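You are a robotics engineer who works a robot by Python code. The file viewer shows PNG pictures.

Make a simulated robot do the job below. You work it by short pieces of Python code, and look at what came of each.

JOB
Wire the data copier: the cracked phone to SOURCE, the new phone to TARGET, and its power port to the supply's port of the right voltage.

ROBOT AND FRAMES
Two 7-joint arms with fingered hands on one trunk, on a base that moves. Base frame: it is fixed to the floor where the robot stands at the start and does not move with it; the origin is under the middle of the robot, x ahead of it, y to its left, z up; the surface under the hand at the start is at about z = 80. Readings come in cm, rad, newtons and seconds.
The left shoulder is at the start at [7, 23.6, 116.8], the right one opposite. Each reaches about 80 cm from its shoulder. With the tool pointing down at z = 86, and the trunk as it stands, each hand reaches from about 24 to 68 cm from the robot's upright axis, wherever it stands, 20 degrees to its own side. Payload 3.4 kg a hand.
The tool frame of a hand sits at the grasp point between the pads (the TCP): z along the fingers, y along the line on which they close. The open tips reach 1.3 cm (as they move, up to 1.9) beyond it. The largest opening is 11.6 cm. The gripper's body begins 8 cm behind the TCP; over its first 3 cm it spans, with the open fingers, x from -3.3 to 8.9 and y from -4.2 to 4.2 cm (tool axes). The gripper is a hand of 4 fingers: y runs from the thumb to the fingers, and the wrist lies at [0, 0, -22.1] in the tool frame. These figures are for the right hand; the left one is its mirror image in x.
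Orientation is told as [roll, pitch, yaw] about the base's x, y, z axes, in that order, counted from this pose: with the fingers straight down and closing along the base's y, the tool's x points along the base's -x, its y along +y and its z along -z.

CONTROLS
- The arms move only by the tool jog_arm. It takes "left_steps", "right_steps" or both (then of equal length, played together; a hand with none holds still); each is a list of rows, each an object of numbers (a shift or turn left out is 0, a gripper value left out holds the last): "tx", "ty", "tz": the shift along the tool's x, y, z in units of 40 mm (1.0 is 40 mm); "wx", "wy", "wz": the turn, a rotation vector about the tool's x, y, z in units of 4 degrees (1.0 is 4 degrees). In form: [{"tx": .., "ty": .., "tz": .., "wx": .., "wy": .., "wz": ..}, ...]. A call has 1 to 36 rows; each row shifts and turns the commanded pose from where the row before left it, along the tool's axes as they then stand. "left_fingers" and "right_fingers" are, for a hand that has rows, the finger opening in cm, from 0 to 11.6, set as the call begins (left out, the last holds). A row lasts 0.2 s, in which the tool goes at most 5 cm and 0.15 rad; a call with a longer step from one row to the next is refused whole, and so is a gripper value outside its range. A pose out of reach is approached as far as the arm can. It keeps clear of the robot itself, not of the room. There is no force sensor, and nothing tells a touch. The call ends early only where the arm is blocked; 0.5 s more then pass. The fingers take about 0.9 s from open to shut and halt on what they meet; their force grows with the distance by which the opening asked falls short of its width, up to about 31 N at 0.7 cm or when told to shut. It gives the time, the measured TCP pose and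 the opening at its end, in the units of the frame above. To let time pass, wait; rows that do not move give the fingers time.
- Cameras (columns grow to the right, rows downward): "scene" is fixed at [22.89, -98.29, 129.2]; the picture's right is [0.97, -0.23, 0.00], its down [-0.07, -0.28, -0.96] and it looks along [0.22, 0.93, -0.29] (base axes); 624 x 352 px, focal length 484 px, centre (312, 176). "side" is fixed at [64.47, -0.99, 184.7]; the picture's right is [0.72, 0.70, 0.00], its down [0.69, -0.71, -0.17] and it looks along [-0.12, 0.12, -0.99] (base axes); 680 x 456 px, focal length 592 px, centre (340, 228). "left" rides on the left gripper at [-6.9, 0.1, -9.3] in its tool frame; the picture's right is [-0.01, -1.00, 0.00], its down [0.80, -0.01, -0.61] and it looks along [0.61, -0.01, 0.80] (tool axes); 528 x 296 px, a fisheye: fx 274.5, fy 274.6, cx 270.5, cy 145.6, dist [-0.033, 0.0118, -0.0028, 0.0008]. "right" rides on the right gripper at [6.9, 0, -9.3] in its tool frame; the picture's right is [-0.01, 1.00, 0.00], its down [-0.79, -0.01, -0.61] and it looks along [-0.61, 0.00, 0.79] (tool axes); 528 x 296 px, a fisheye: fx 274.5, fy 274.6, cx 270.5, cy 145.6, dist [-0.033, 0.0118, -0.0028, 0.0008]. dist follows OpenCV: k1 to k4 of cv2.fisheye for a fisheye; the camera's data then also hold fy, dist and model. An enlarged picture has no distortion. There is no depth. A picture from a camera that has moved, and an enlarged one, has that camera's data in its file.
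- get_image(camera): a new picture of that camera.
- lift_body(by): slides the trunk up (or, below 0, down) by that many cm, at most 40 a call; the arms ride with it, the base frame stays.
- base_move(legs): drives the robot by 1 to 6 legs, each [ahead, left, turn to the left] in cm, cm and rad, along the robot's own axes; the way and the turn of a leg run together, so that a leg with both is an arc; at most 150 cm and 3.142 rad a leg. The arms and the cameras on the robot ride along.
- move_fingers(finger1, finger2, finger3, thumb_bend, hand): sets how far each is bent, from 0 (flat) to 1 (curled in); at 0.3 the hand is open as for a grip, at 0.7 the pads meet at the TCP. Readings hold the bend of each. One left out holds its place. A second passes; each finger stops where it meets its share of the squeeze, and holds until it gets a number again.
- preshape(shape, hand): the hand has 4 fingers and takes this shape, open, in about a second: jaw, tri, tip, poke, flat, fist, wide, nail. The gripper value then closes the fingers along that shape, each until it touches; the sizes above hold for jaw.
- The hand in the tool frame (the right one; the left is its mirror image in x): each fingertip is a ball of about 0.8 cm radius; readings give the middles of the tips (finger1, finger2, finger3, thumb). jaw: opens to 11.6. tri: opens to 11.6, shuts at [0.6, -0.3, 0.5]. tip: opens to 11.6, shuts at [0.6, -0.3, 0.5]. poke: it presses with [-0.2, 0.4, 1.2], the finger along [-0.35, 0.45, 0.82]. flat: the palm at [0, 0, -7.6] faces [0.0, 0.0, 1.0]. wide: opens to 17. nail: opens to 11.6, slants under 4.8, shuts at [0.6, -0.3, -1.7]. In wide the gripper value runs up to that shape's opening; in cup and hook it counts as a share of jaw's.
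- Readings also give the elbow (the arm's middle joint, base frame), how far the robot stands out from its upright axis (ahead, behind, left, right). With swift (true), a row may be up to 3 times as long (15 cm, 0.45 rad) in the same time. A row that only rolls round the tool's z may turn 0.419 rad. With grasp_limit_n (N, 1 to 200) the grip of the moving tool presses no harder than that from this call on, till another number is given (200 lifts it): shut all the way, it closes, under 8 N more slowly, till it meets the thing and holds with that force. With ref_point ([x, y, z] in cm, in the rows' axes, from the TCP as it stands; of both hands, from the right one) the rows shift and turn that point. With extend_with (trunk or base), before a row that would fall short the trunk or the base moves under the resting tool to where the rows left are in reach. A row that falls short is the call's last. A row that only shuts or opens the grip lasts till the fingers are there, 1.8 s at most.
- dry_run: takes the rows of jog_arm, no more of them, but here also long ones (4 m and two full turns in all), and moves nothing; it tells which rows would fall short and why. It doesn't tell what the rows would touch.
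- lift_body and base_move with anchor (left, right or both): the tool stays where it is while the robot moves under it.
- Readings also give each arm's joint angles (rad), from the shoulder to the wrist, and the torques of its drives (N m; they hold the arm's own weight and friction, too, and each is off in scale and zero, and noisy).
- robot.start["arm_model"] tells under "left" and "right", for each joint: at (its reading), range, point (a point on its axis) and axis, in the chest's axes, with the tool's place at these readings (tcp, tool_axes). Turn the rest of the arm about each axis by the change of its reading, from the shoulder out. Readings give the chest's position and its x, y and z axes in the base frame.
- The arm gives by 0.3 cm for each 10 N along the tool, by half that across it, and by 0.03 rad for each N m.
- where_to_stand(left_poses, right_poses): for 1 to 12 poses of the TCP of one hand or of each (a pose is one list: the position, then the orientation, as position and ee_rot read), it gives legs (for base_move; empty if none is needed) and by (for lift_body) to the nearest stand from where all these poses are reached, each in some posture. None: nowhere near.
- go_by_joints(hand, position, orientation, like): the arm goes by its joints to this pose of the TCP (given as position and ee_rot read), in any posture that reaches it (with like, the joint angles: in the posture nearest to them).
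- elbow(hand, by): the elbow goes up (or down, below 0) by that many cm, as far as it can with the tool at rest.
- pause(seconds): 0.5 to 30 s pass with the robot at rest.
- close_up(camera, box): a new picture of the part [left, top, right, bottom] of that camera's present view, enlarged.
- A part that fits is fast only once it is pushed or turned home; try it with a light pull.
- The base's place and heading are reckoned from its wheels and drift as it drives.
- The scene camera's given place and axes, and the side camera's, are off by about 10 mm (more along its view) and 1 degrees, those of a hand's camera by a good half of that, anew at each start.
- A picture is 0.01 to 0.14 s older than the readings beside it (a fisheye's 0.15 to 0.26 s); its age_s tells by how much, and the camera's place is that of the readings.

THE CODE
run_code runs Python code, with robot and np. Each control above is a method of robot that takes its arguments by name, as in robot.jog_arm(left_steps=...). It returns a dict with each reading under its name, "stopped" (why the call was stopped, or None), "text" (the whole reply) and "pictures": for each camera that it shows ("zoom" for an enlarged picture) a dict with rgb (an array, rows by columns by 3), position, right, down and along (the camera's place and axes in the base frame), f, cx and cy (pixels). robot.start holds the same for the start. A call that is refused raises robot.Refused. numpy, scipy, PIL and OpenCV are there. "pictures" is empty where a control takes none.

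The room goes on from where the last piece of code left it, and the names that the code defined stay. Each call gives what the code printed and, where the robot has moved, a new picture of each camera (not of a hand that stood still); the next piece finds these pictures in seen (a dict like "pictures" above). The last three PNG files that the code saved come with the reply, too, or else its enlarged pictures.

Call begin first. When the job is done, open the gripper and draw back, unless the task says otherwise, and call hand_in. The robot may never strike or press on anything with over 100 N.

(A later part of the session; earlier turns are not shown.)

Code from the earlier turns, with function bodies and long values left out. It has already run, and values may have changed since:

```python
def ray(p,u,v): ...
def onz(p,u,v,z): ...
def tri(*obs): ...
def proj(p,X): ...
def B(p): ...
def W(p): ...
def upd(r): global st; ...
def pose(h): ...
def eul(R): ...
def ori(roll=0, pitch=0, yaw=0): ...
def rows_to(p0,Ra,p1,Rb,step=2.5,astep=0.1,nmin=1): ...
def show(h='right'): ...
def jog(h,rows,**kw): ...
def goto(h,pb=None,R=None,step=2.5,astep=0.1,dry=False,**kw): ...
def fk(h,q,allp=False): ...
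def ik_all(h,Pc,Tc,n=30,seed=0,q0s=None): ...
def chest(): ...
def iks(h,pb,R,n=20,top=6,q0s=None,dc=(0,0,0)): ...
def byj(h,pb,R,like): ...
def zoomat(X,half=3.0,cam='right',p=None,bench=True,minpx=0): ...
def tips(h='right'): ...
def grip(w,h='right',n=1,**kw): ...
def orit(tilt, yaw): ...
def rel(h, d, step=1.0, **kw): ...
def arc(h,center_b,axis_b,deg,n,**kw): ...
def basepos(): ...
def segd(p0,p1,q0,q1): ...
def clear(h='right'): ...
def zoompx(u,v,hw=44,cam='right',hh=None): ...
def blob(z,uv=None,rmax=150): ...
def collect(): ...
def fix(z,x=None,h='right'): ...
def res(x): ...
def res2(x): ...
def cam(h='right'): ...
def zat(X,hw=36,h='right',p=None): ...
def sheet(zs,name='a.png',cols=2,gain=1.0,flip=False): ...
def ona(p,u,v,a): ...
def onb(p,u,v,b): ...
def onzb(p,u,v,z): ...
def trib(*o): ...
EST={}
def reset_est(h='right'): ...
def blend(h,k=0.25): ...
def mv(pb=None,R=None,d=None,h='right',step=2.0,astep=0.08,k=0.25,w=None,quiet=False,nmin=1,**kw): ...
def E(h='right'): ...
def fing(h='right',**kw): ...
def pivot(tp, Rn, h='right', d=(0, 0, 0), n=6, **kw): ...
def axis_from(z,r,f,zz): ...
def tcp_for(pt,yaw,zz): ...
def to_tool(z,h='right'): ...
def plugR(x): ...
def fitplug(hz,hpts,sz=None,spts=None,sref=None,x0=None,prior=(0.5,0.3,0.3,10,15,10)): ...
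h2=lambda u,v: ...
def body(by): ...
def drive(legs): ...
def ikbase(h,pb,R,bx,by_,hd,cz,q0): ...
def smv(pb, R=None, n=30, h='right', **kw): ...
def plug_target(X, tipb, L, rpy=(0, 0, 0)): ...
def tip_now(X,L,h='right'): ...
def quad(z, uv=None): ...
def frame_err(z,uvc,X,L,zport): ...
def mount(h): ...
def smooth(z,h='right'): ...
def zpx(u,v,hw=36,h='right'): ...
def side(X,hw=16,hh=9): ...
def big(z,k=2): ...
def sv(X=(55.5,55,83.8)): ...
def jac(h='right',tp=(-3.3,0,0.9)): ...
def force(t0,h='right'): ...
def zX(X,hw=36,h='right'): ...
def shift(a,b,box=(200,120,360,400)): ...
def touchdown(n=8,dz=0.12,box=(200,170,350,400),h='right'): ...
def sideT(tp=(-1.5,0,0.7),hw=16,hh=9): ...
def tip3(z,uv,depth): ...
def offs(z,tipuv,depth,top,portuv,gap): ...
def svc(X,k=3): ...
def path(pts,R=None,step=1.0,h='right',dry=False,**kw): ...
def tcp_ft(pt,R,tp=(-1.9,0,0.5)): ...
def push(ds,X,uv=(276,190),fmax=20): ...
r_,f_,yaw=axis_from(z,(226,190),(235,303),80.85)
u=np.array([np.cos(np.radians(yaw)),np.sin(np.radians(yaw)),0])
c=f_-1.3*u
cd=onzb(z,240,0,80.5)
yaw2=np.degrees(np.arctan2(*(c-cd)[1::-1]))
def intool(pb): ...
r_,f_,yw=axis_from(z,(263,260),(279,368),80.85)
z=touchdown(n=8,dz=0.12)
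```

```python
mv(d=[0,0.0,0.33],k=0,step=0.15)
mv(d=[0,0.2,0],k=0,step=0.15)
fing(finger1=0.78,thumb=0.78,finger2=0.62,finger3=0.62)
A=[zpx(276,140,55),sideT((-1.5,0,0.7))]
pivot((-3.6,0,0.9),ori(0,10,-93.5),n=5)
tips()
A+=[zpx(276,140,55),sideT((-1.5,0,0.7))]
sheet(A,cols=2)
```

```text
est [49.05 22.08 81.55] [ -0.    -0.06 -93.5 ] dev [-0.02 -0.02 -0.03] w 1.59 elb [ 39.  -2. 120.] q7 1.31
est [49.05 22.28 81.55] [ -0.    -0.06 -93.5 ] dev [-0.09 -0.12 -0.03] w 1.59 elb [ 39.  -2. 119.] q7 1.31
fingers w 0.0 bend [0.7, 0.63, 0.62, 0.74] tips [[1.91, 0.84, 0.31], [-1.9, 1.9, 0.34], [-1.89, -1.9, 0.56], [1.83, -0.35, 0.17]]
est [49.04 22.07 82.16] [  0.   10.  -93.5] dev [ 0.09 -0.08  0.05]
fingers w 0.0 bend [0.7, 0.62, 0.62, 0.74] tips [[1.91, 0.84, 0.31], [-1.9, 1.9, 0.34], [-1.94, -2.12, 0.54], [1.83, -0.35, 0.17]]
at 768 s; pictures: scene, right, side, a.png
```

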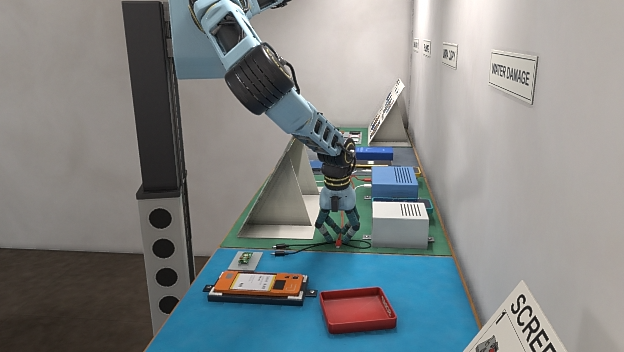

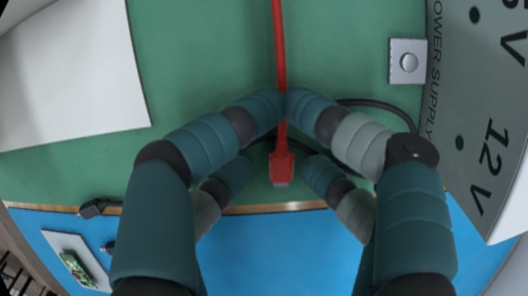

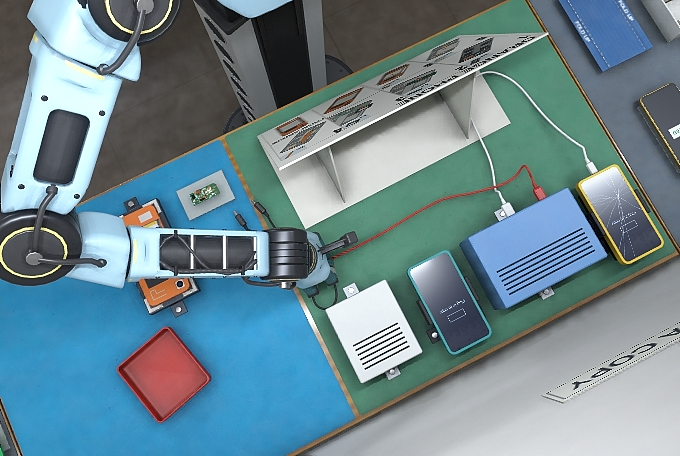

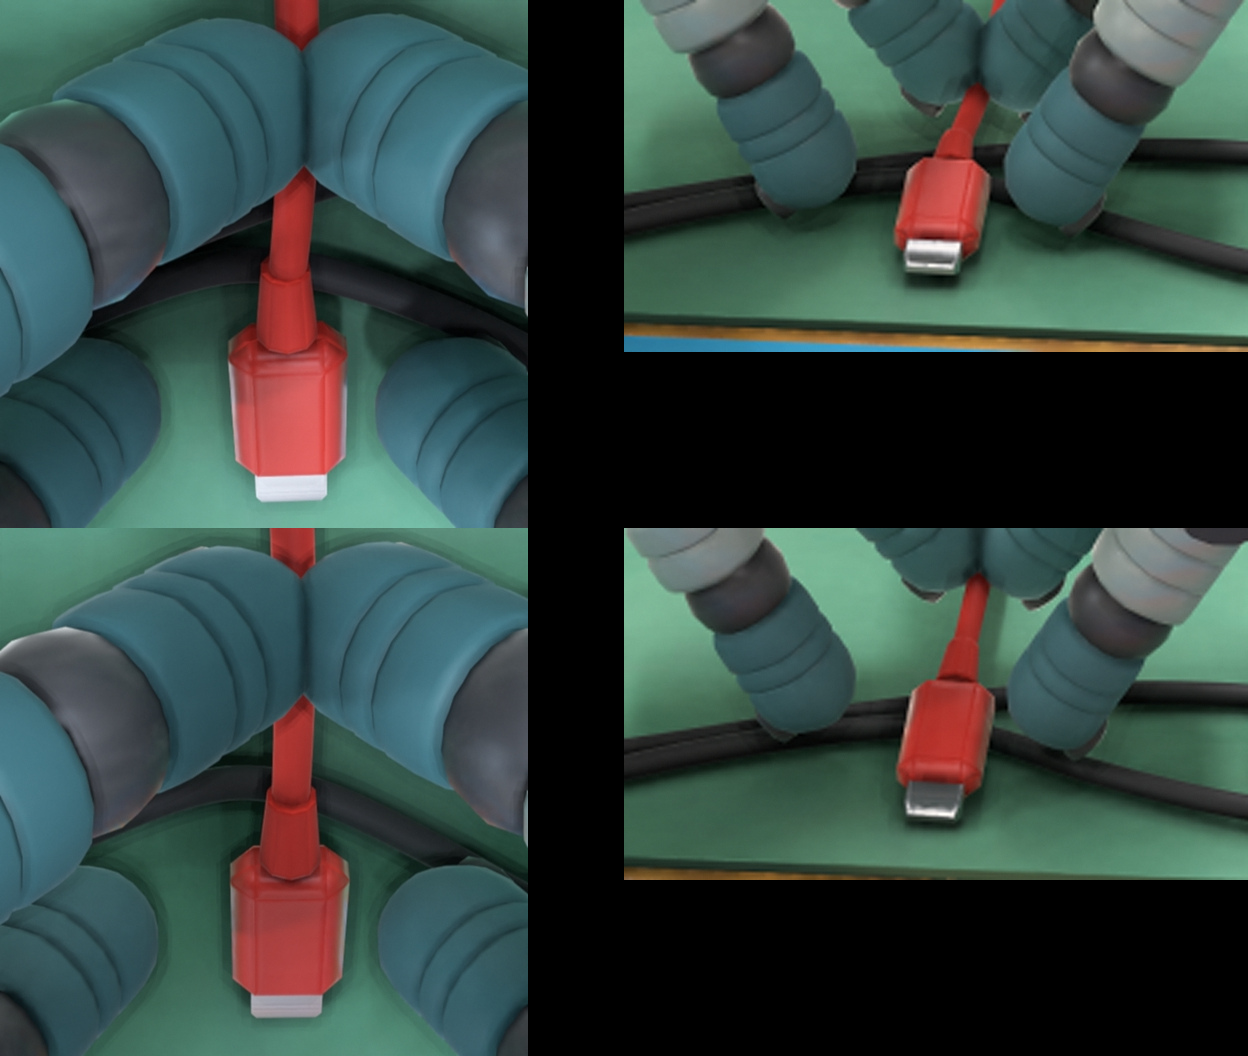

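```python
pivot((-1.9,0,0.5),ori(0,25,-93.5),d=(0,0.1,-0.22),n=8)
tips()
A=[zpx(276,165,45),sideT((-1.9,0,0.7))]
sheet(A,cols=2)
P,R=EST['right'];print(B(P+R@np.array([-1.9,0,0.5])))
```

```text
est [49.02 21.9  82.38] [  0.   25.  -93.5] dev [ 0.04 -0.01 -0.06]
fingers w 0.0 bend [0.7, 0.63, 0.62, 0.74] tips [[1.91, 0.84, 0.31], [-1.9, 1.9, 0.34], [-1.94, -2.12, 0.54], [1.83, -0.35, 0.17]]
[48.93 20.39 81.12]
at 770 s; pictures: scene, right, side, a.png
```

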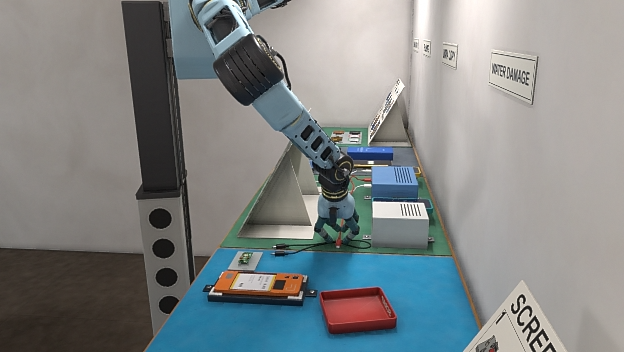

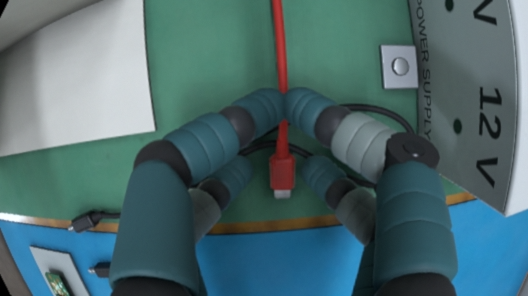

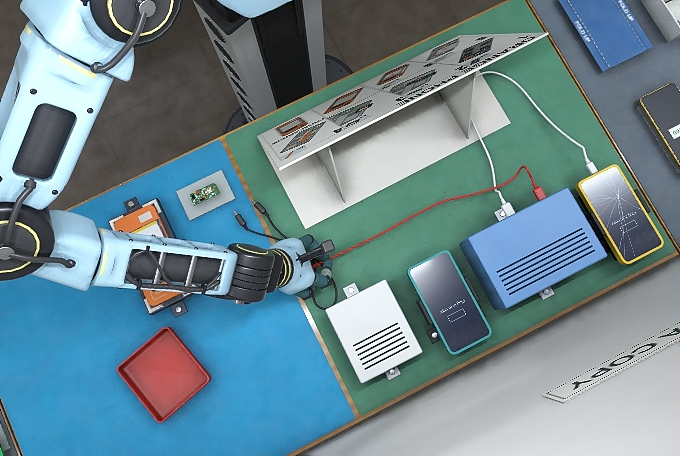

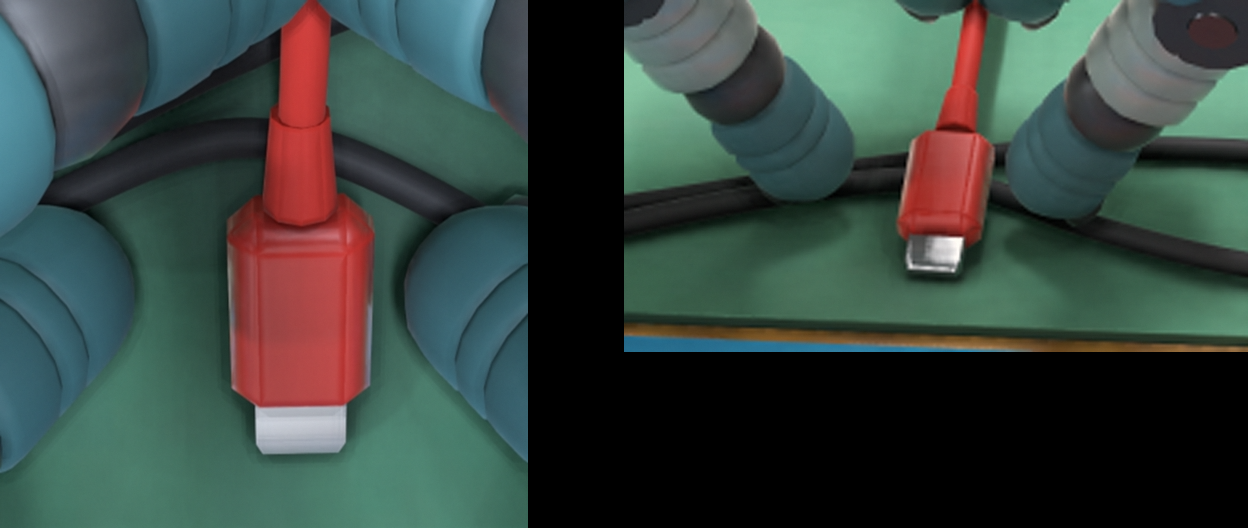

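```python
pivot((-1.9,0,0.5),ori(0,32,-93.5),d=(0,0.05,-0.05),n=5)
A=[zpx(276,165,45),sideT((-1.9,0,0.7))]
grip(0,n=3,grasp_limit_n=15)
A+=[zpx(276,165,45),sideT((-1.9,0,0.7))]
sheet(A,cols=2)
```

```text
est [49.01 21.78 82.5 ] [  0.   32.  -93.5] dev [-0.06  0.   -0.13]
jaw w 0.48 bend [0.71, 0.71, 0.71, 0.74] tips [[1.93, 0.63, 0.28], [-1.88, 0.82, 0.23], [-1.91, -0.83, 0.34], [1.75, -0.47, 0.19]]
at 773 s; pictures: scene, right, side, a.png
```

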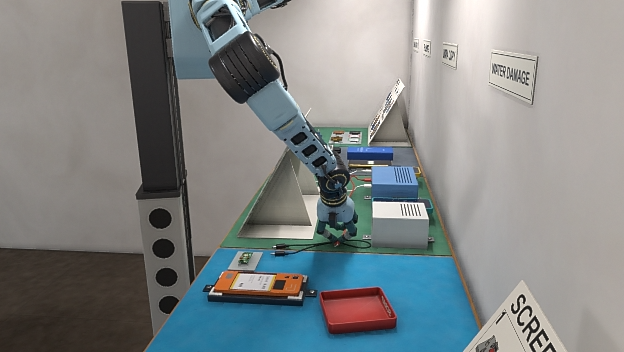

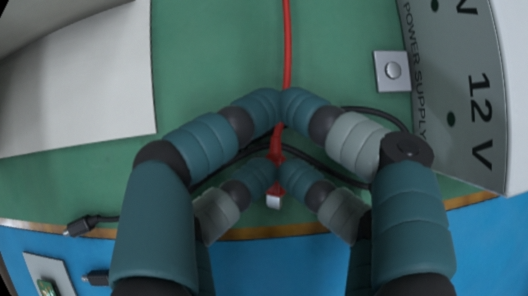

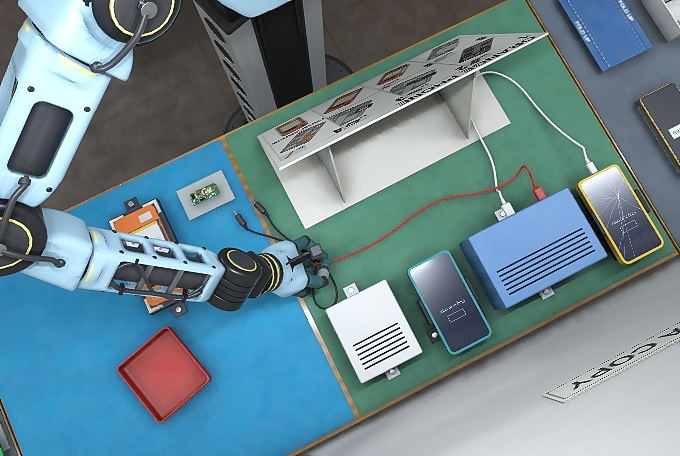

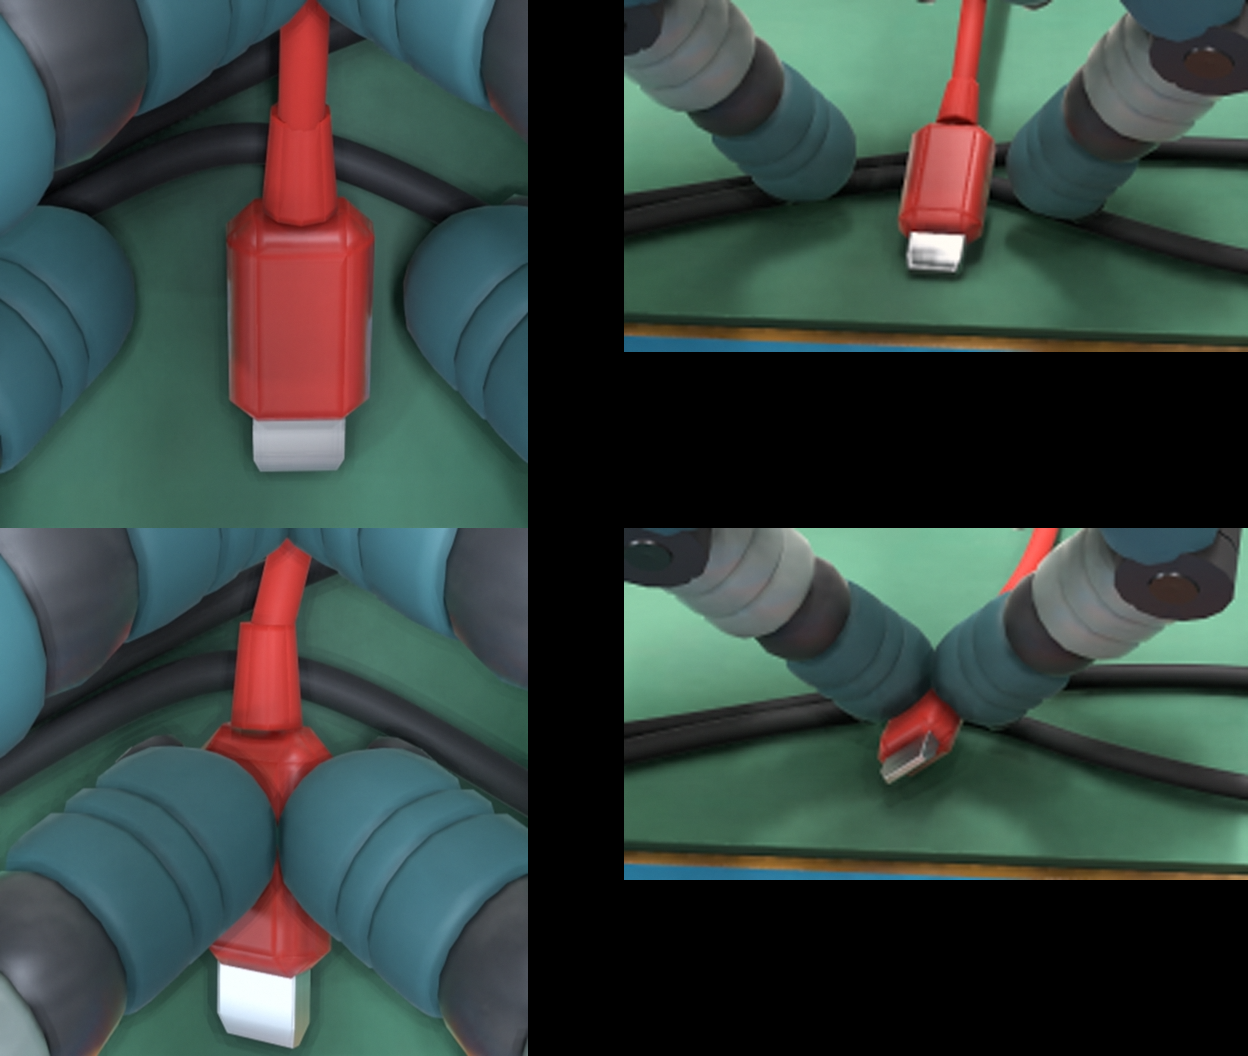

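```python
fing(finger2=0.62,finger3=0.62)
A=[zpx(276,165,45),sideT((-1.9,0,0.7))]
pivot((-1.9,0,0.5),ori(0,40,-93.5),d=(0,0.05,-0.04),n=5)
A+=[zpx(276,165,45),sideT((-1.9,0,0.7))]
sheet(A,cols=2)
```

```text
fingers w 0.02 bend [0.71, 0.63, 0.62, 0.74] tips [[1.93, 0.63, 0.28], [-1.89, 1.89, 0.37], [-1.94, -1.88, 0.4], [1.75, -0.41, 0.28]]
est [49.   21.62 82.63] [  0.   40.  -93.5] dev [-0.04 -0.14  0.02]
at 777 s; pictures: scene, right, side, a.png
```

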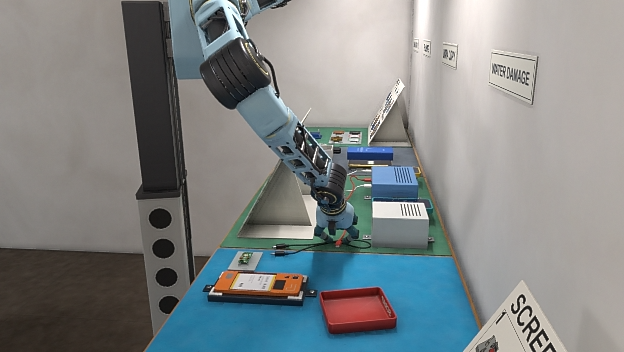

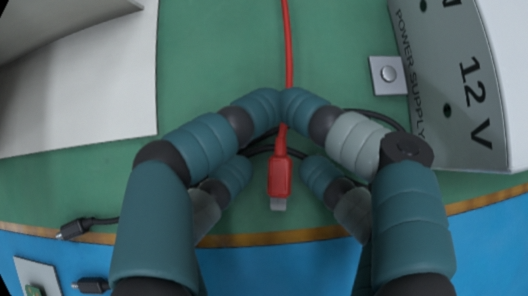

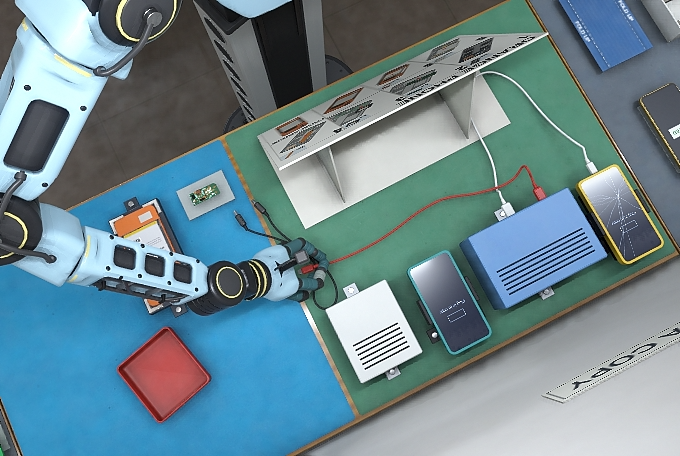

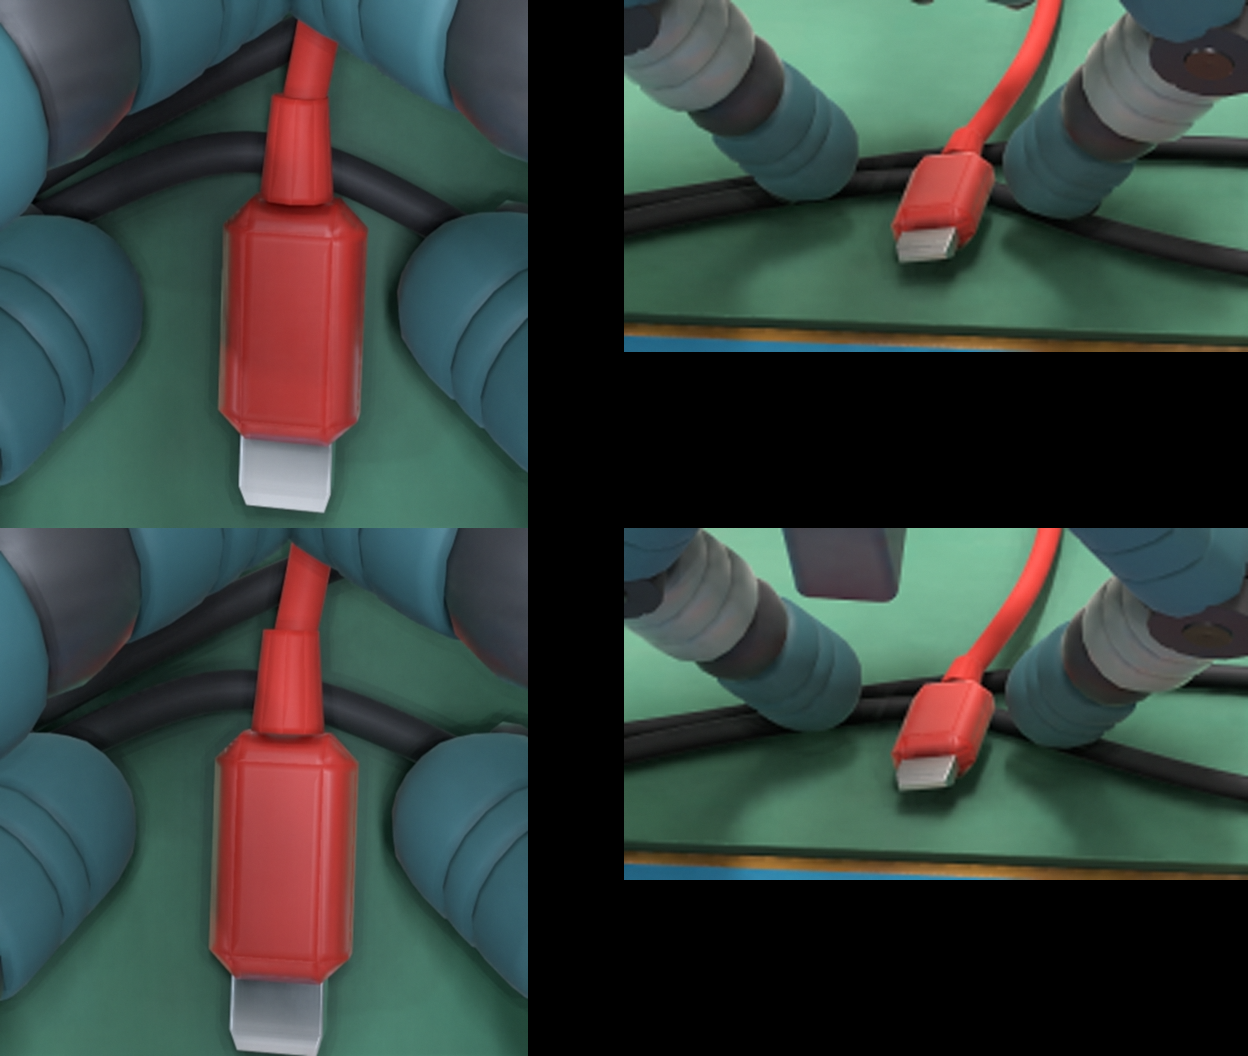

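```python
mv(d=[0,0,1.2],step=0.4)
grip(2.2,n=2,grasp_limit_n=20)
smv([49.2,22.3,83.3],ori(0,0,-97),n=12)
z=zpx(276,140,55)
sheet([z,sideT((-1.5,0,2.2))],cols=2)
```

```text
est [48.97 21.59 83.84] [  0.04  40.03 -93.46] dev [-0.11 -0.1   0.01] w 0.02 elb [ 34.  -7. 124.] q7 -0.04
jaw w 2.27 bend [0.63, 0.62, 0.63, 0.62] tips [[1.84, 1.9, 0.46], [-1.95, 1.83, 0.55], [-1.83, -1.95, 0.47], [1.76, -1.91, 0.5]]
right t 782.3 bench p [49.14 22.39 83.22] rpy [  0.06   0.17 -97.24] w 2.27 elbow [ 39.21  -2.38 120.9 ] wrist [ 49.11  22.33 105.32] q [ 0.57  1.03 -1.38  1.88  0.84 -1.1   1.39]
at 782 s; pictures: scene, right, side, a.png
```

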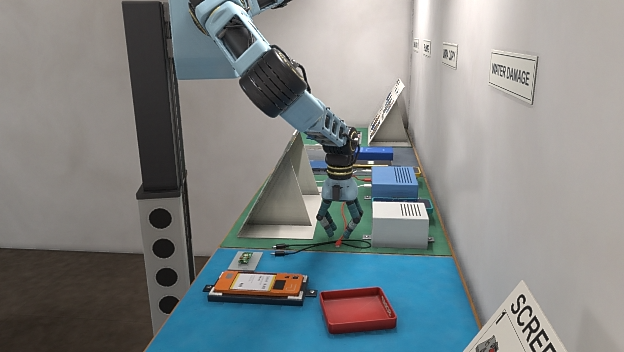

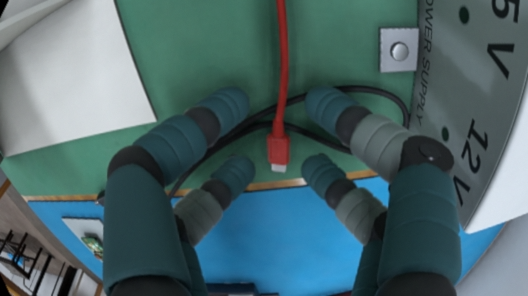

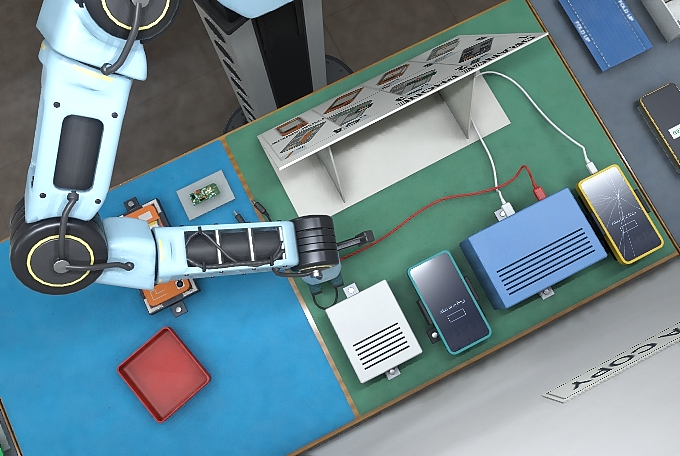

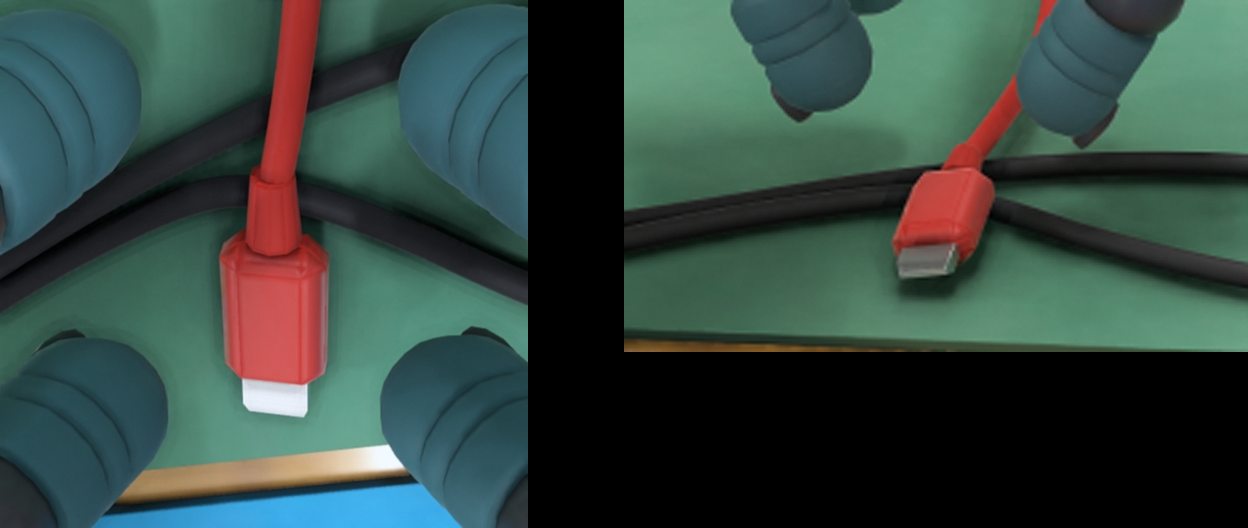

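```python
fing(finger1=0.655,thumb=0.655,finger2=0.63,finger3=0.63)
mv([49.22,22.35,82.0],ori(0,0,-99),step=0.4,k=0)
mv(d=[0,0,-0.52],step=0.15,k=0)
fing(finger1=0.76,thumb=0.76)
A=[zpx(276,165,45),sideT((-1.9,0,0.7))]
pivot((-3.6,0,0.9),ori(0,8,-99),n=4)
P,R=EST['right'];h_=B(P+R@np.array([-1.9,0,0.5]))[2];print(h_)
pivot((-1.9,0,0.5),ori(0,42,-99),d=(0.03,0.2,81.06-h_),n=14)
tips()
A+=[zpx(276,165,45),sideT((-1.9,0,0.7))]
sheet(A,cols=2)
```

```text
fingers w 1.58 bend [0.65, 0.63, 0.63, 0.65] tips [[1.91, 1.7, 0.52], [-1.95, 1.83, 0.55], [-1.83, -1.95, 0.47], [1.84, -1.51, 0.52]]
est [49.22 22.35 82.  ] [  0.   0. -99.] dev [0.19 0.08 0.02] w 1.58 elb [ 39.  -2. 120.] q7 1.41
est [49.22 22.35 81.48] [  0.   0. -99.] dev [ 0.03 -0.05  0.19] w 1.58 elb [ 39.  -2. 120.] q7 1.41
fingers w 0.0 bend [0.7, 0.63, 0.63, 0.73] tips [[1.86, 0.79, 0.18], [-1.95, 1.83, 0.55], [-1.83, -1.95, 0.47], [1.77, -0.48, 0.27]]
est [49.19 22.19 81.97] [ -0.   8. -99.] dev [-0.04 -0.18 -0.  ]
81.21270149912874
est [49.11 21.67 82.7 ] [  0.  42. -99.] dev [ 0.   -0.07 -0.03]
fingers w 0.0 bend [0.7, 0.63, 0.63, 0.73] tips [[1.86, 0.79, 0.18], [-1.94, 1.73, 0.5], [-1.83, -1.95, 0.47], [1.77, -0.48, 0.27]]
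at 791 s; pictures: scene, right, side, a.png
```

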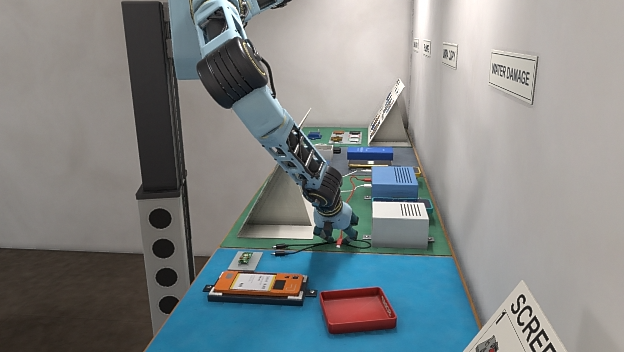

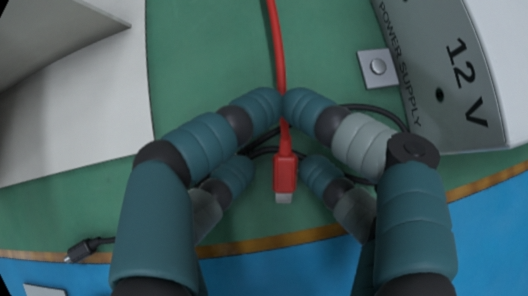

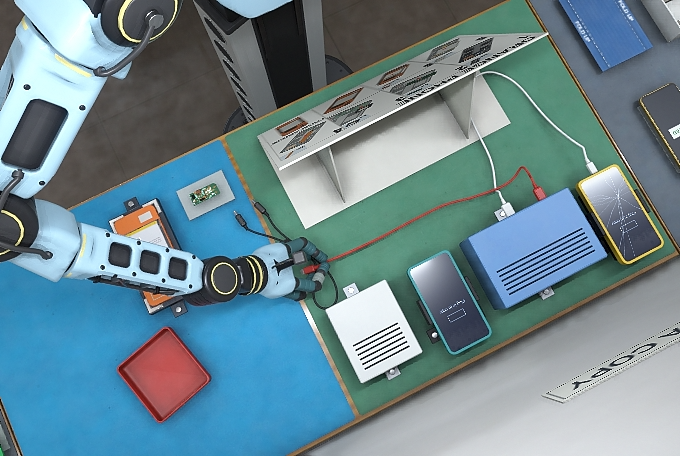

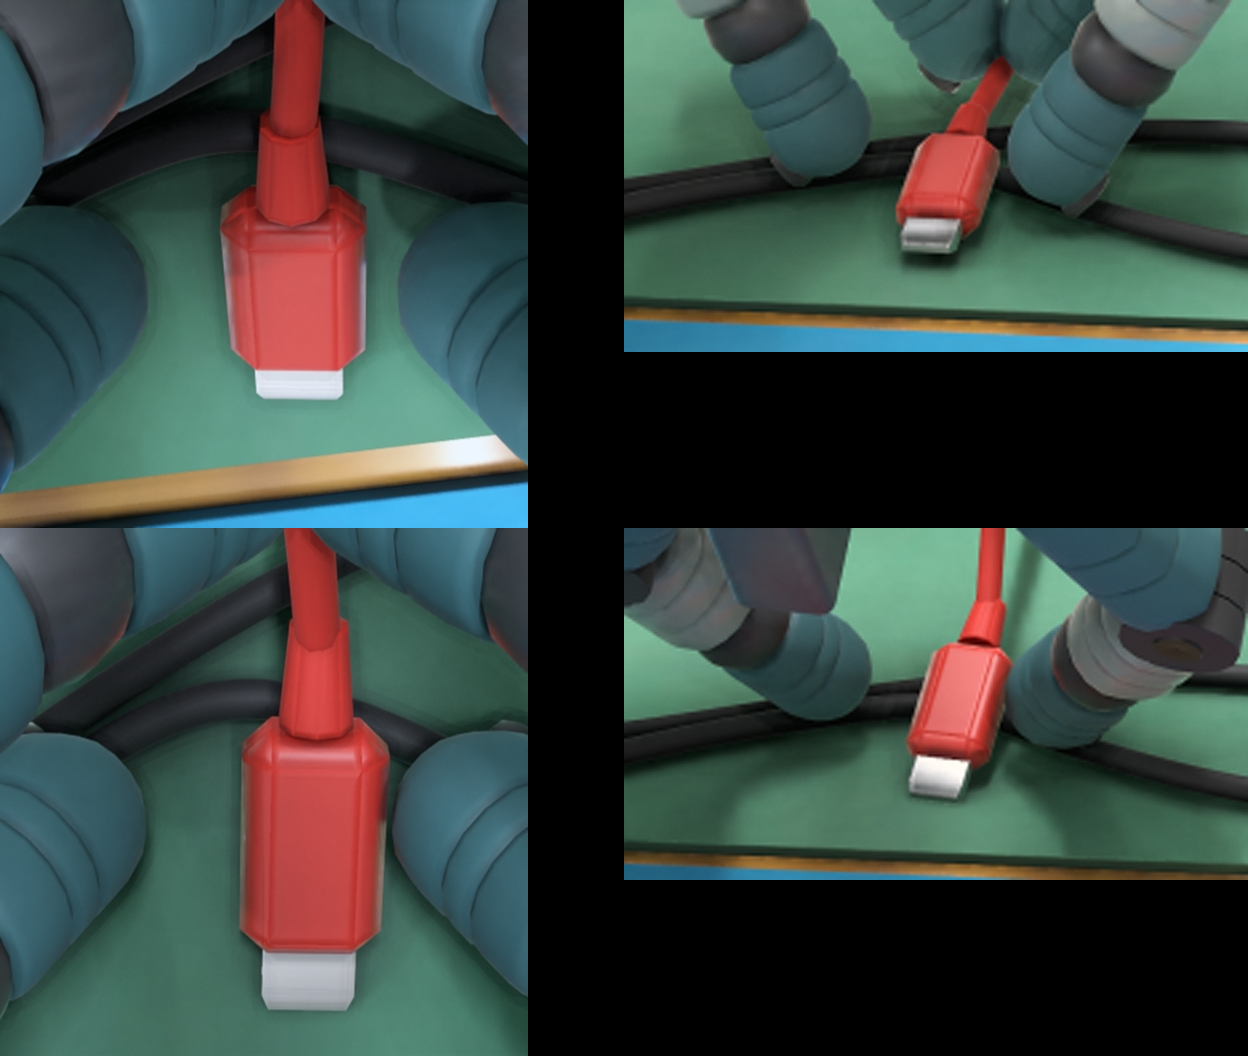

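```python
ty=np.array([-np.sin(np.radians(-99)),np.cos(np.radians(-99)),0])
pivot((-1.9,0,0.5),ori(0,48,-99),d=0.33*ty+[0.03,0.2,-0.03],n=6)
fing(finger2=0.64,finger3=0.645)
A=[zpx(276,170,45),sideT((-1.9,0,0.7))]
sheet(A,cols=2)
```

```text
est [49.44 21.64 82.78] [  0.  48. -99.] dev [ 0.03 -0.14 -0.01]
fingers w 0.0 bend [0.7, 0.64, 0.63, 0.73] tips [[1.86, 0.79, 0.18], [-1.91, 1.78, 0.44], [-1.87, -1.82, 0.53], [1.77, -0.48, 0.27]]
at 794 s; pictures: scene, right, side, a.png
```

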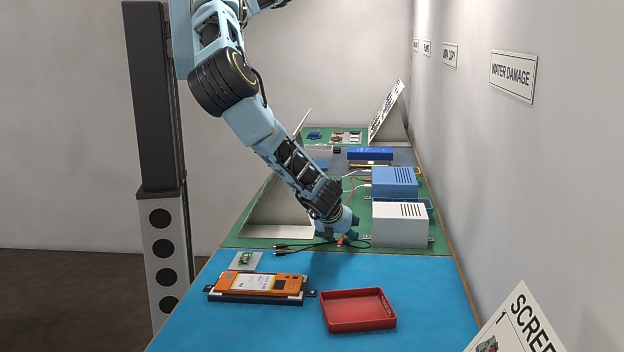

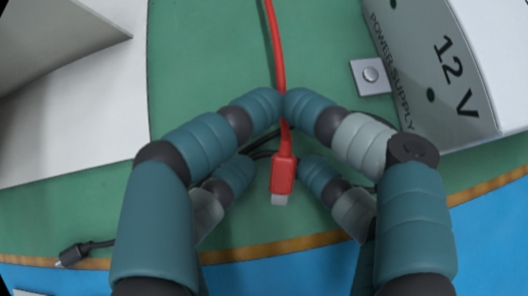

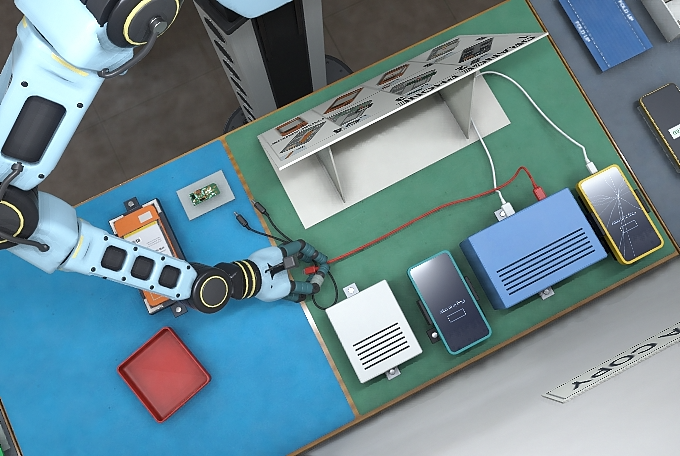

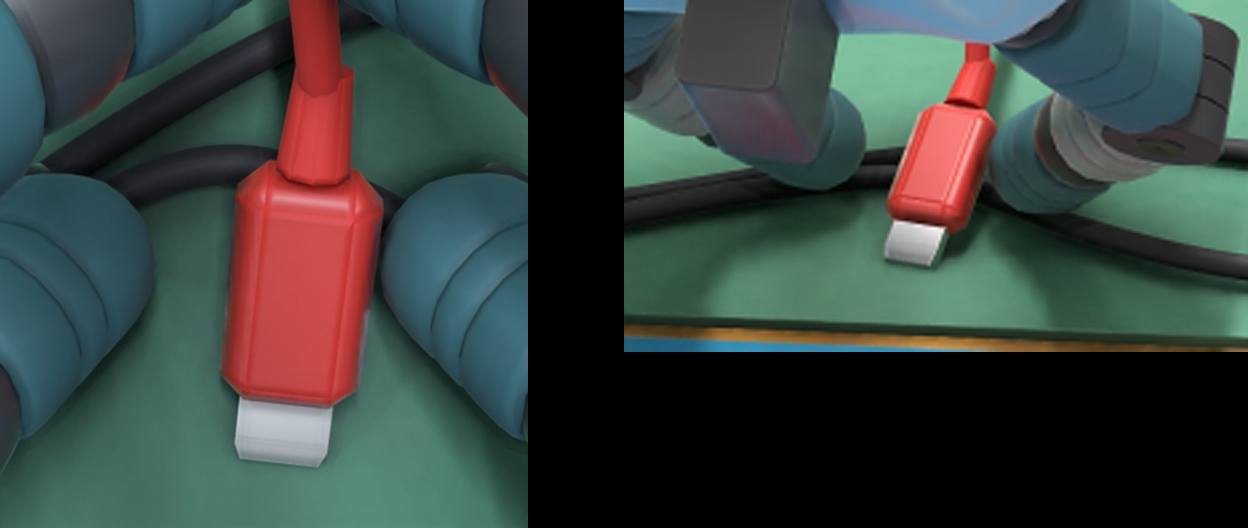

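```python
fing(finger3=0.675)
A=[zpx(276,170,45),sideT((-1.9,0,0.7))]
fing(finger2=0.67,finger3=0.70)
A+=[zpx(276,170,45),sideT((-1.9,0,0.7))]
sheet(A,cols=2)
```

```text
fingers w 0.0 bend [0.7, 0.64, 0.67, 0.73] tips [[1.86, 0.79, 0.18], [-1.91, 1.78, 0.44], [-1.9, -1.21, 0.6], [1.77, -0.48, 0.27]]
fingers w 0.0 bend [0.7, 0.65, 0.69, 0.73] tips [[1.86, 0.79, 0.18], [-1.95, 1.48, 0.54], [-1.91, -1.02, 0.58], [1.77, -0.48, 0.27]]
at 796 s; pictures: scene, side, a.png
```

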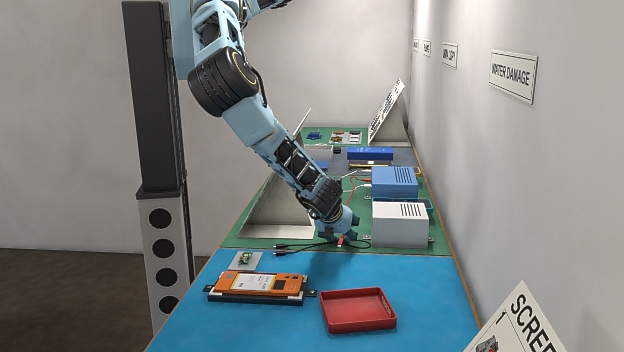

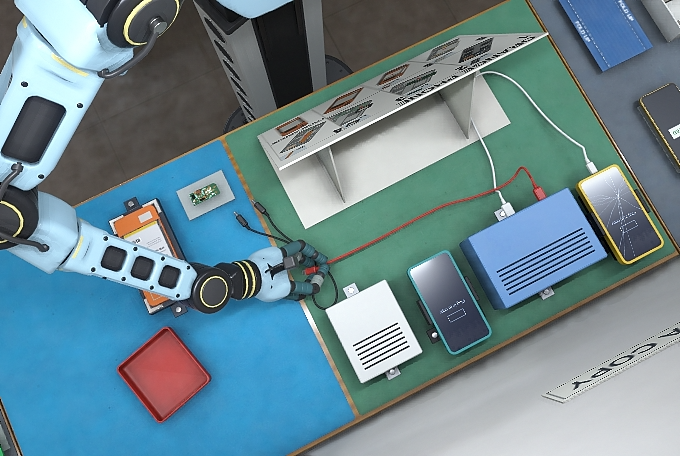

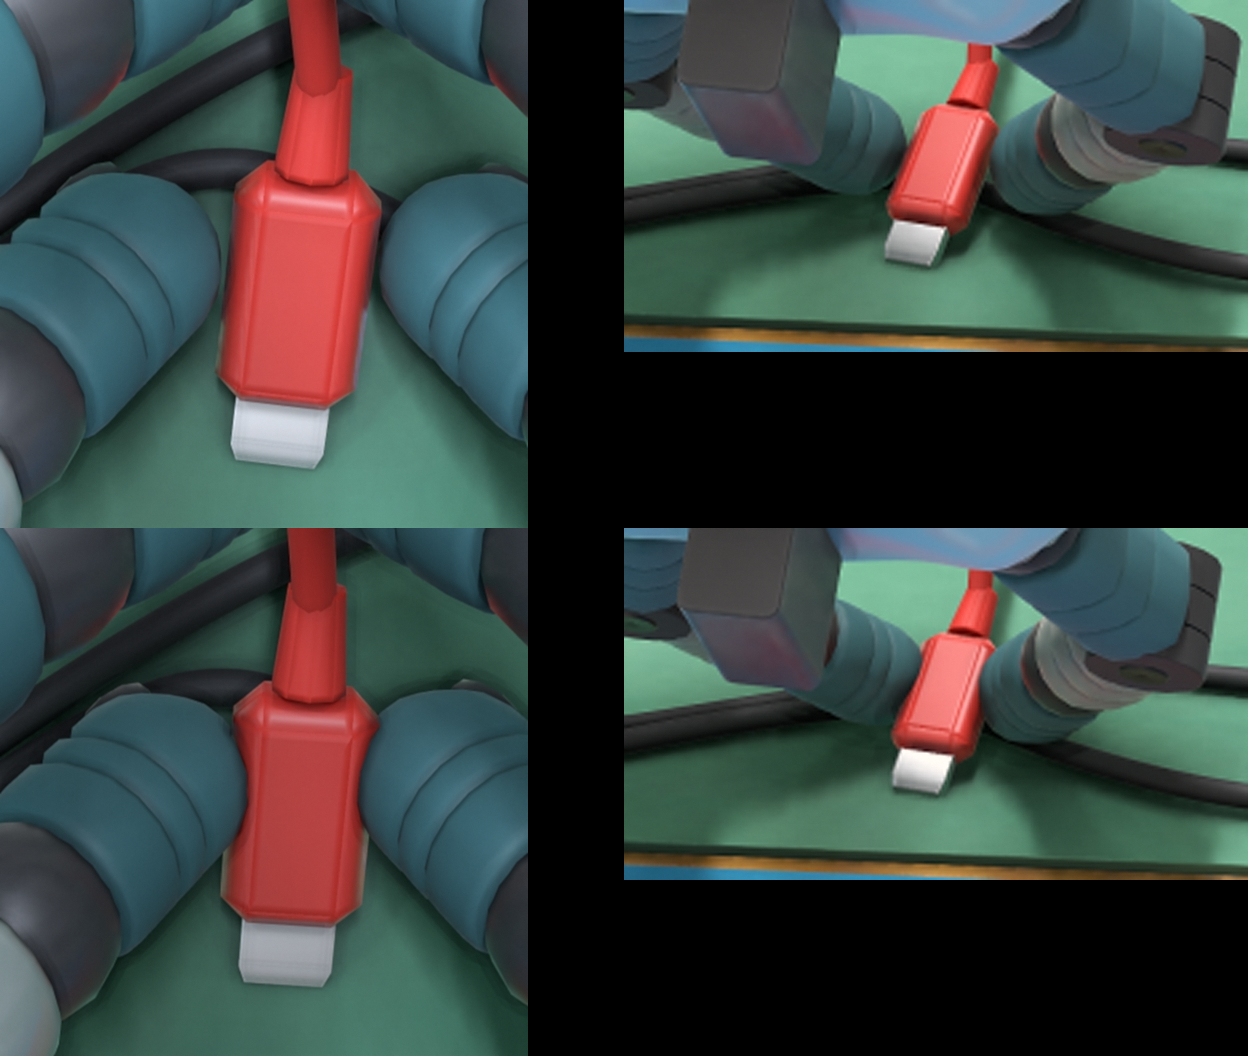

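```python
grip(0,n=2,grasp_limit_n=15)
A=[zpx(276,170,45),sideT((-1.9,0,0.7))]
mv(d=[0,0.5,2.0],step=0.35)
tips()
A+=[zpx(276,170,45),sideT((-1.9,0,0.7))]
sheet(A,cols=2)
```

```text
jaw w 0.26 bend [0.71, 0.65, 0.7, 0.74] tips [[1.87, 0.69, 0.23], [-1.94, 1.33, 0.61], [-1.86, -0.8, 0.48], [1.78, -0.38, 0.23]]
est [49.42 22.1  84.77] [  0.07  47.96 -98.95] dev [-0.09 -0.16 -0.03] w 0.26 elb [ 32.  -8. 123.] q7 -0.39
jaw w 0.26 bend [0.71, 0.66, 0.7, 0.74] tips [[1.87, 0.69, 0.23], [-1.94, 1.33, 0.61], [-1.86, -0.8, 0.48], [1.78, -0.38, 0.23]]
at 802 s; pictures: scene, right, side, a.png
```

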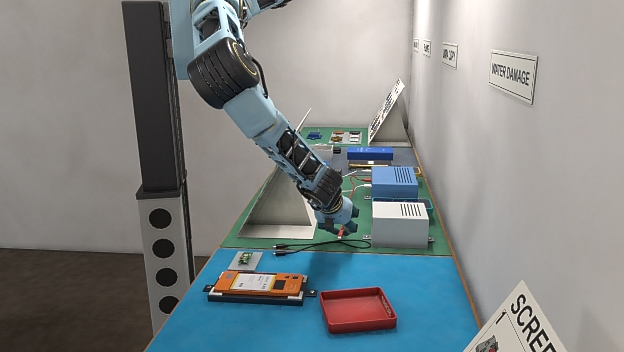

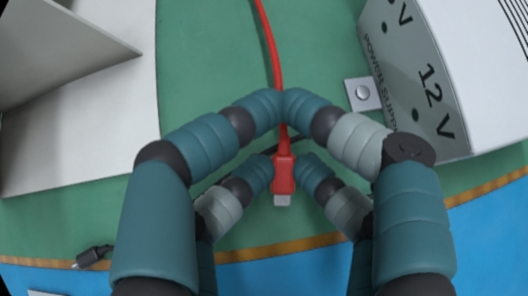

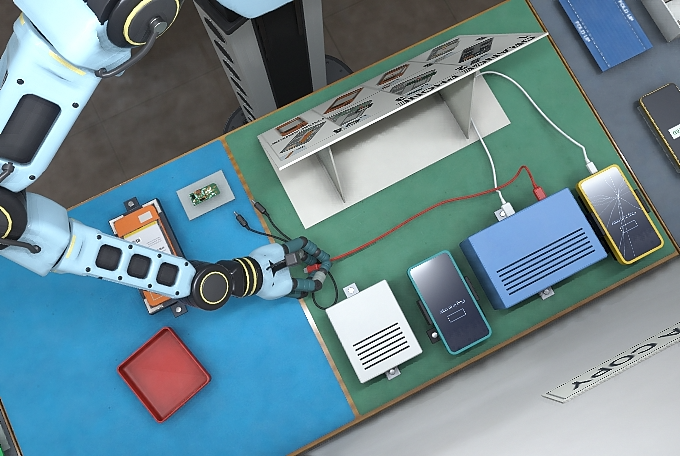

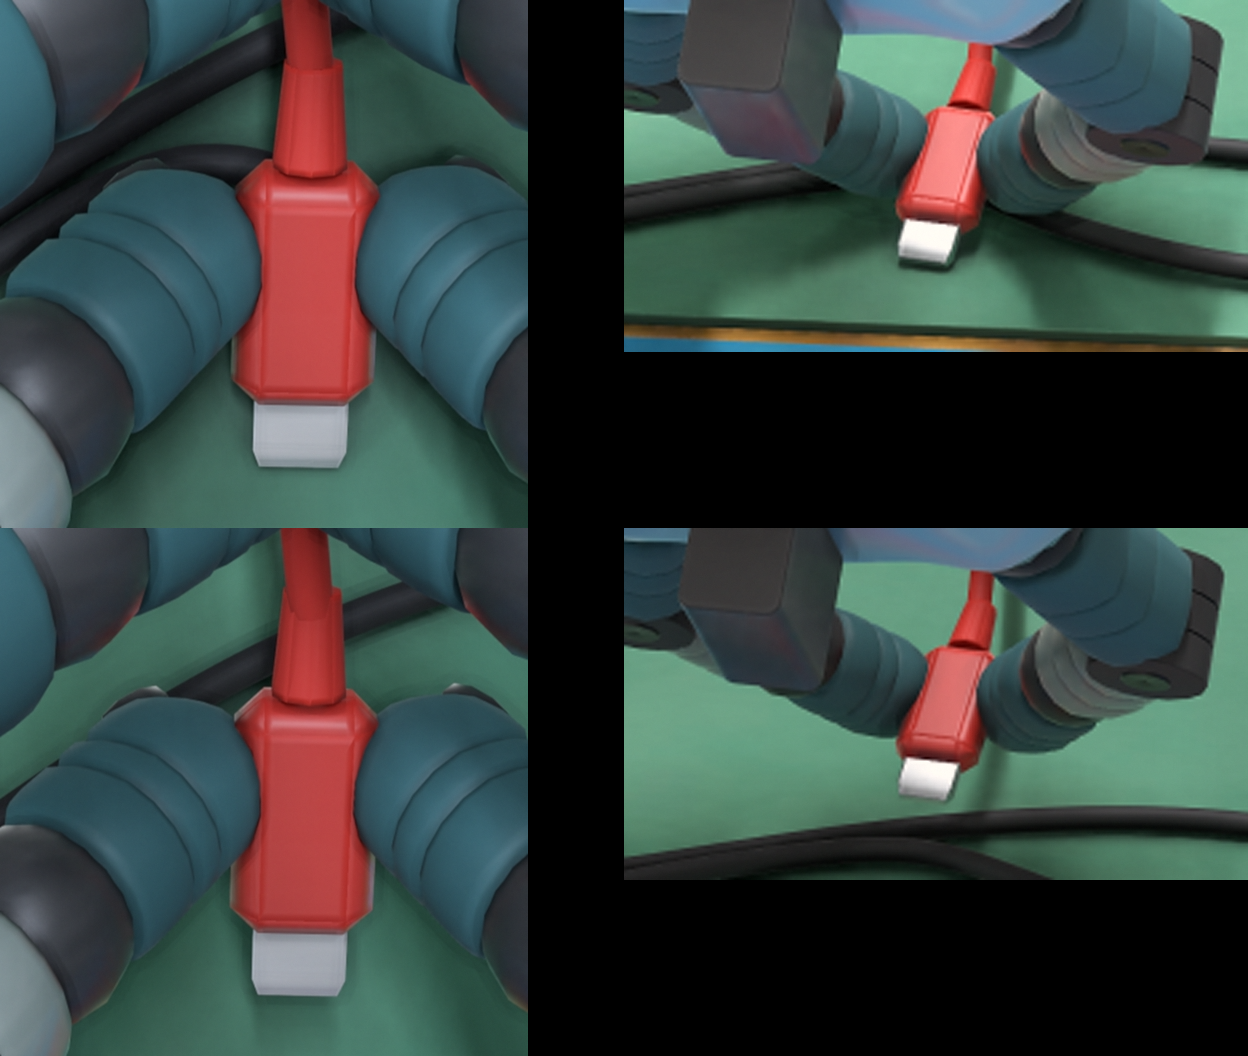

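```python
smv([47.5,25,87.5],ori(0,20,-35),n=20)
clear()
smv([47.0,33,87.0],ori(0,18,0),n=16)
clear()
smv([49.5,38,85.6],ori(0,18,0),n=12)
tips();clear()
sheet([zpx(276,190,50),sideT((-1.5,0,0.7))],cols=2)
```

```text
right t 806.1 bench p [47.48 25.04 87.46] rpy [ -0.11  20.34 -35.25] w 0.26 elbow [ 39.47  -2.89 121.66] wrist [ 53.78  20.64 108.18] q [ 0.59  1.06 -1.26  1.83  1.35 -1.14 -0.  ]
to sign top: forearm axis 15.6  hand axis 15.6
right t 809.6 bench p [47.02 33.04 87.01] rpy [ 0.17 18.11 -0.07] w 0.26 elbow [ 43.52   5.95 117.99] wrist [ 53.89  32.96 108.02] q [ 0.75  0.7  -1.37  1.67  1.22 -1.4  -0.35]
to sign top: forearm axis 13.7  hand axis 15.6
right t 812.4 bench p [49.5  38.16 85.62] rpy [ 0.17 18.22 -0.01] w 0.26 elbow [ 44.55  11.53 117.03] wrist [ 56.41  38.09 106.61] q [ 0.79  0.48 -1.36  1.41  1.22 -1.41 -0.41]
jaw w 0.26 bend [0.71, 0.66, 0.7, 0.74] tips [[1.87, 0.69, 0.23], [-1.94, 1.33, 0.61], [-1.86, -0.8, 0.48], [1.78, -0.38, 0.23]]
to sign top: forearm axis 13.7  hand axis 18.4
at 812 s; pictures: scene, right, side, a.png
```

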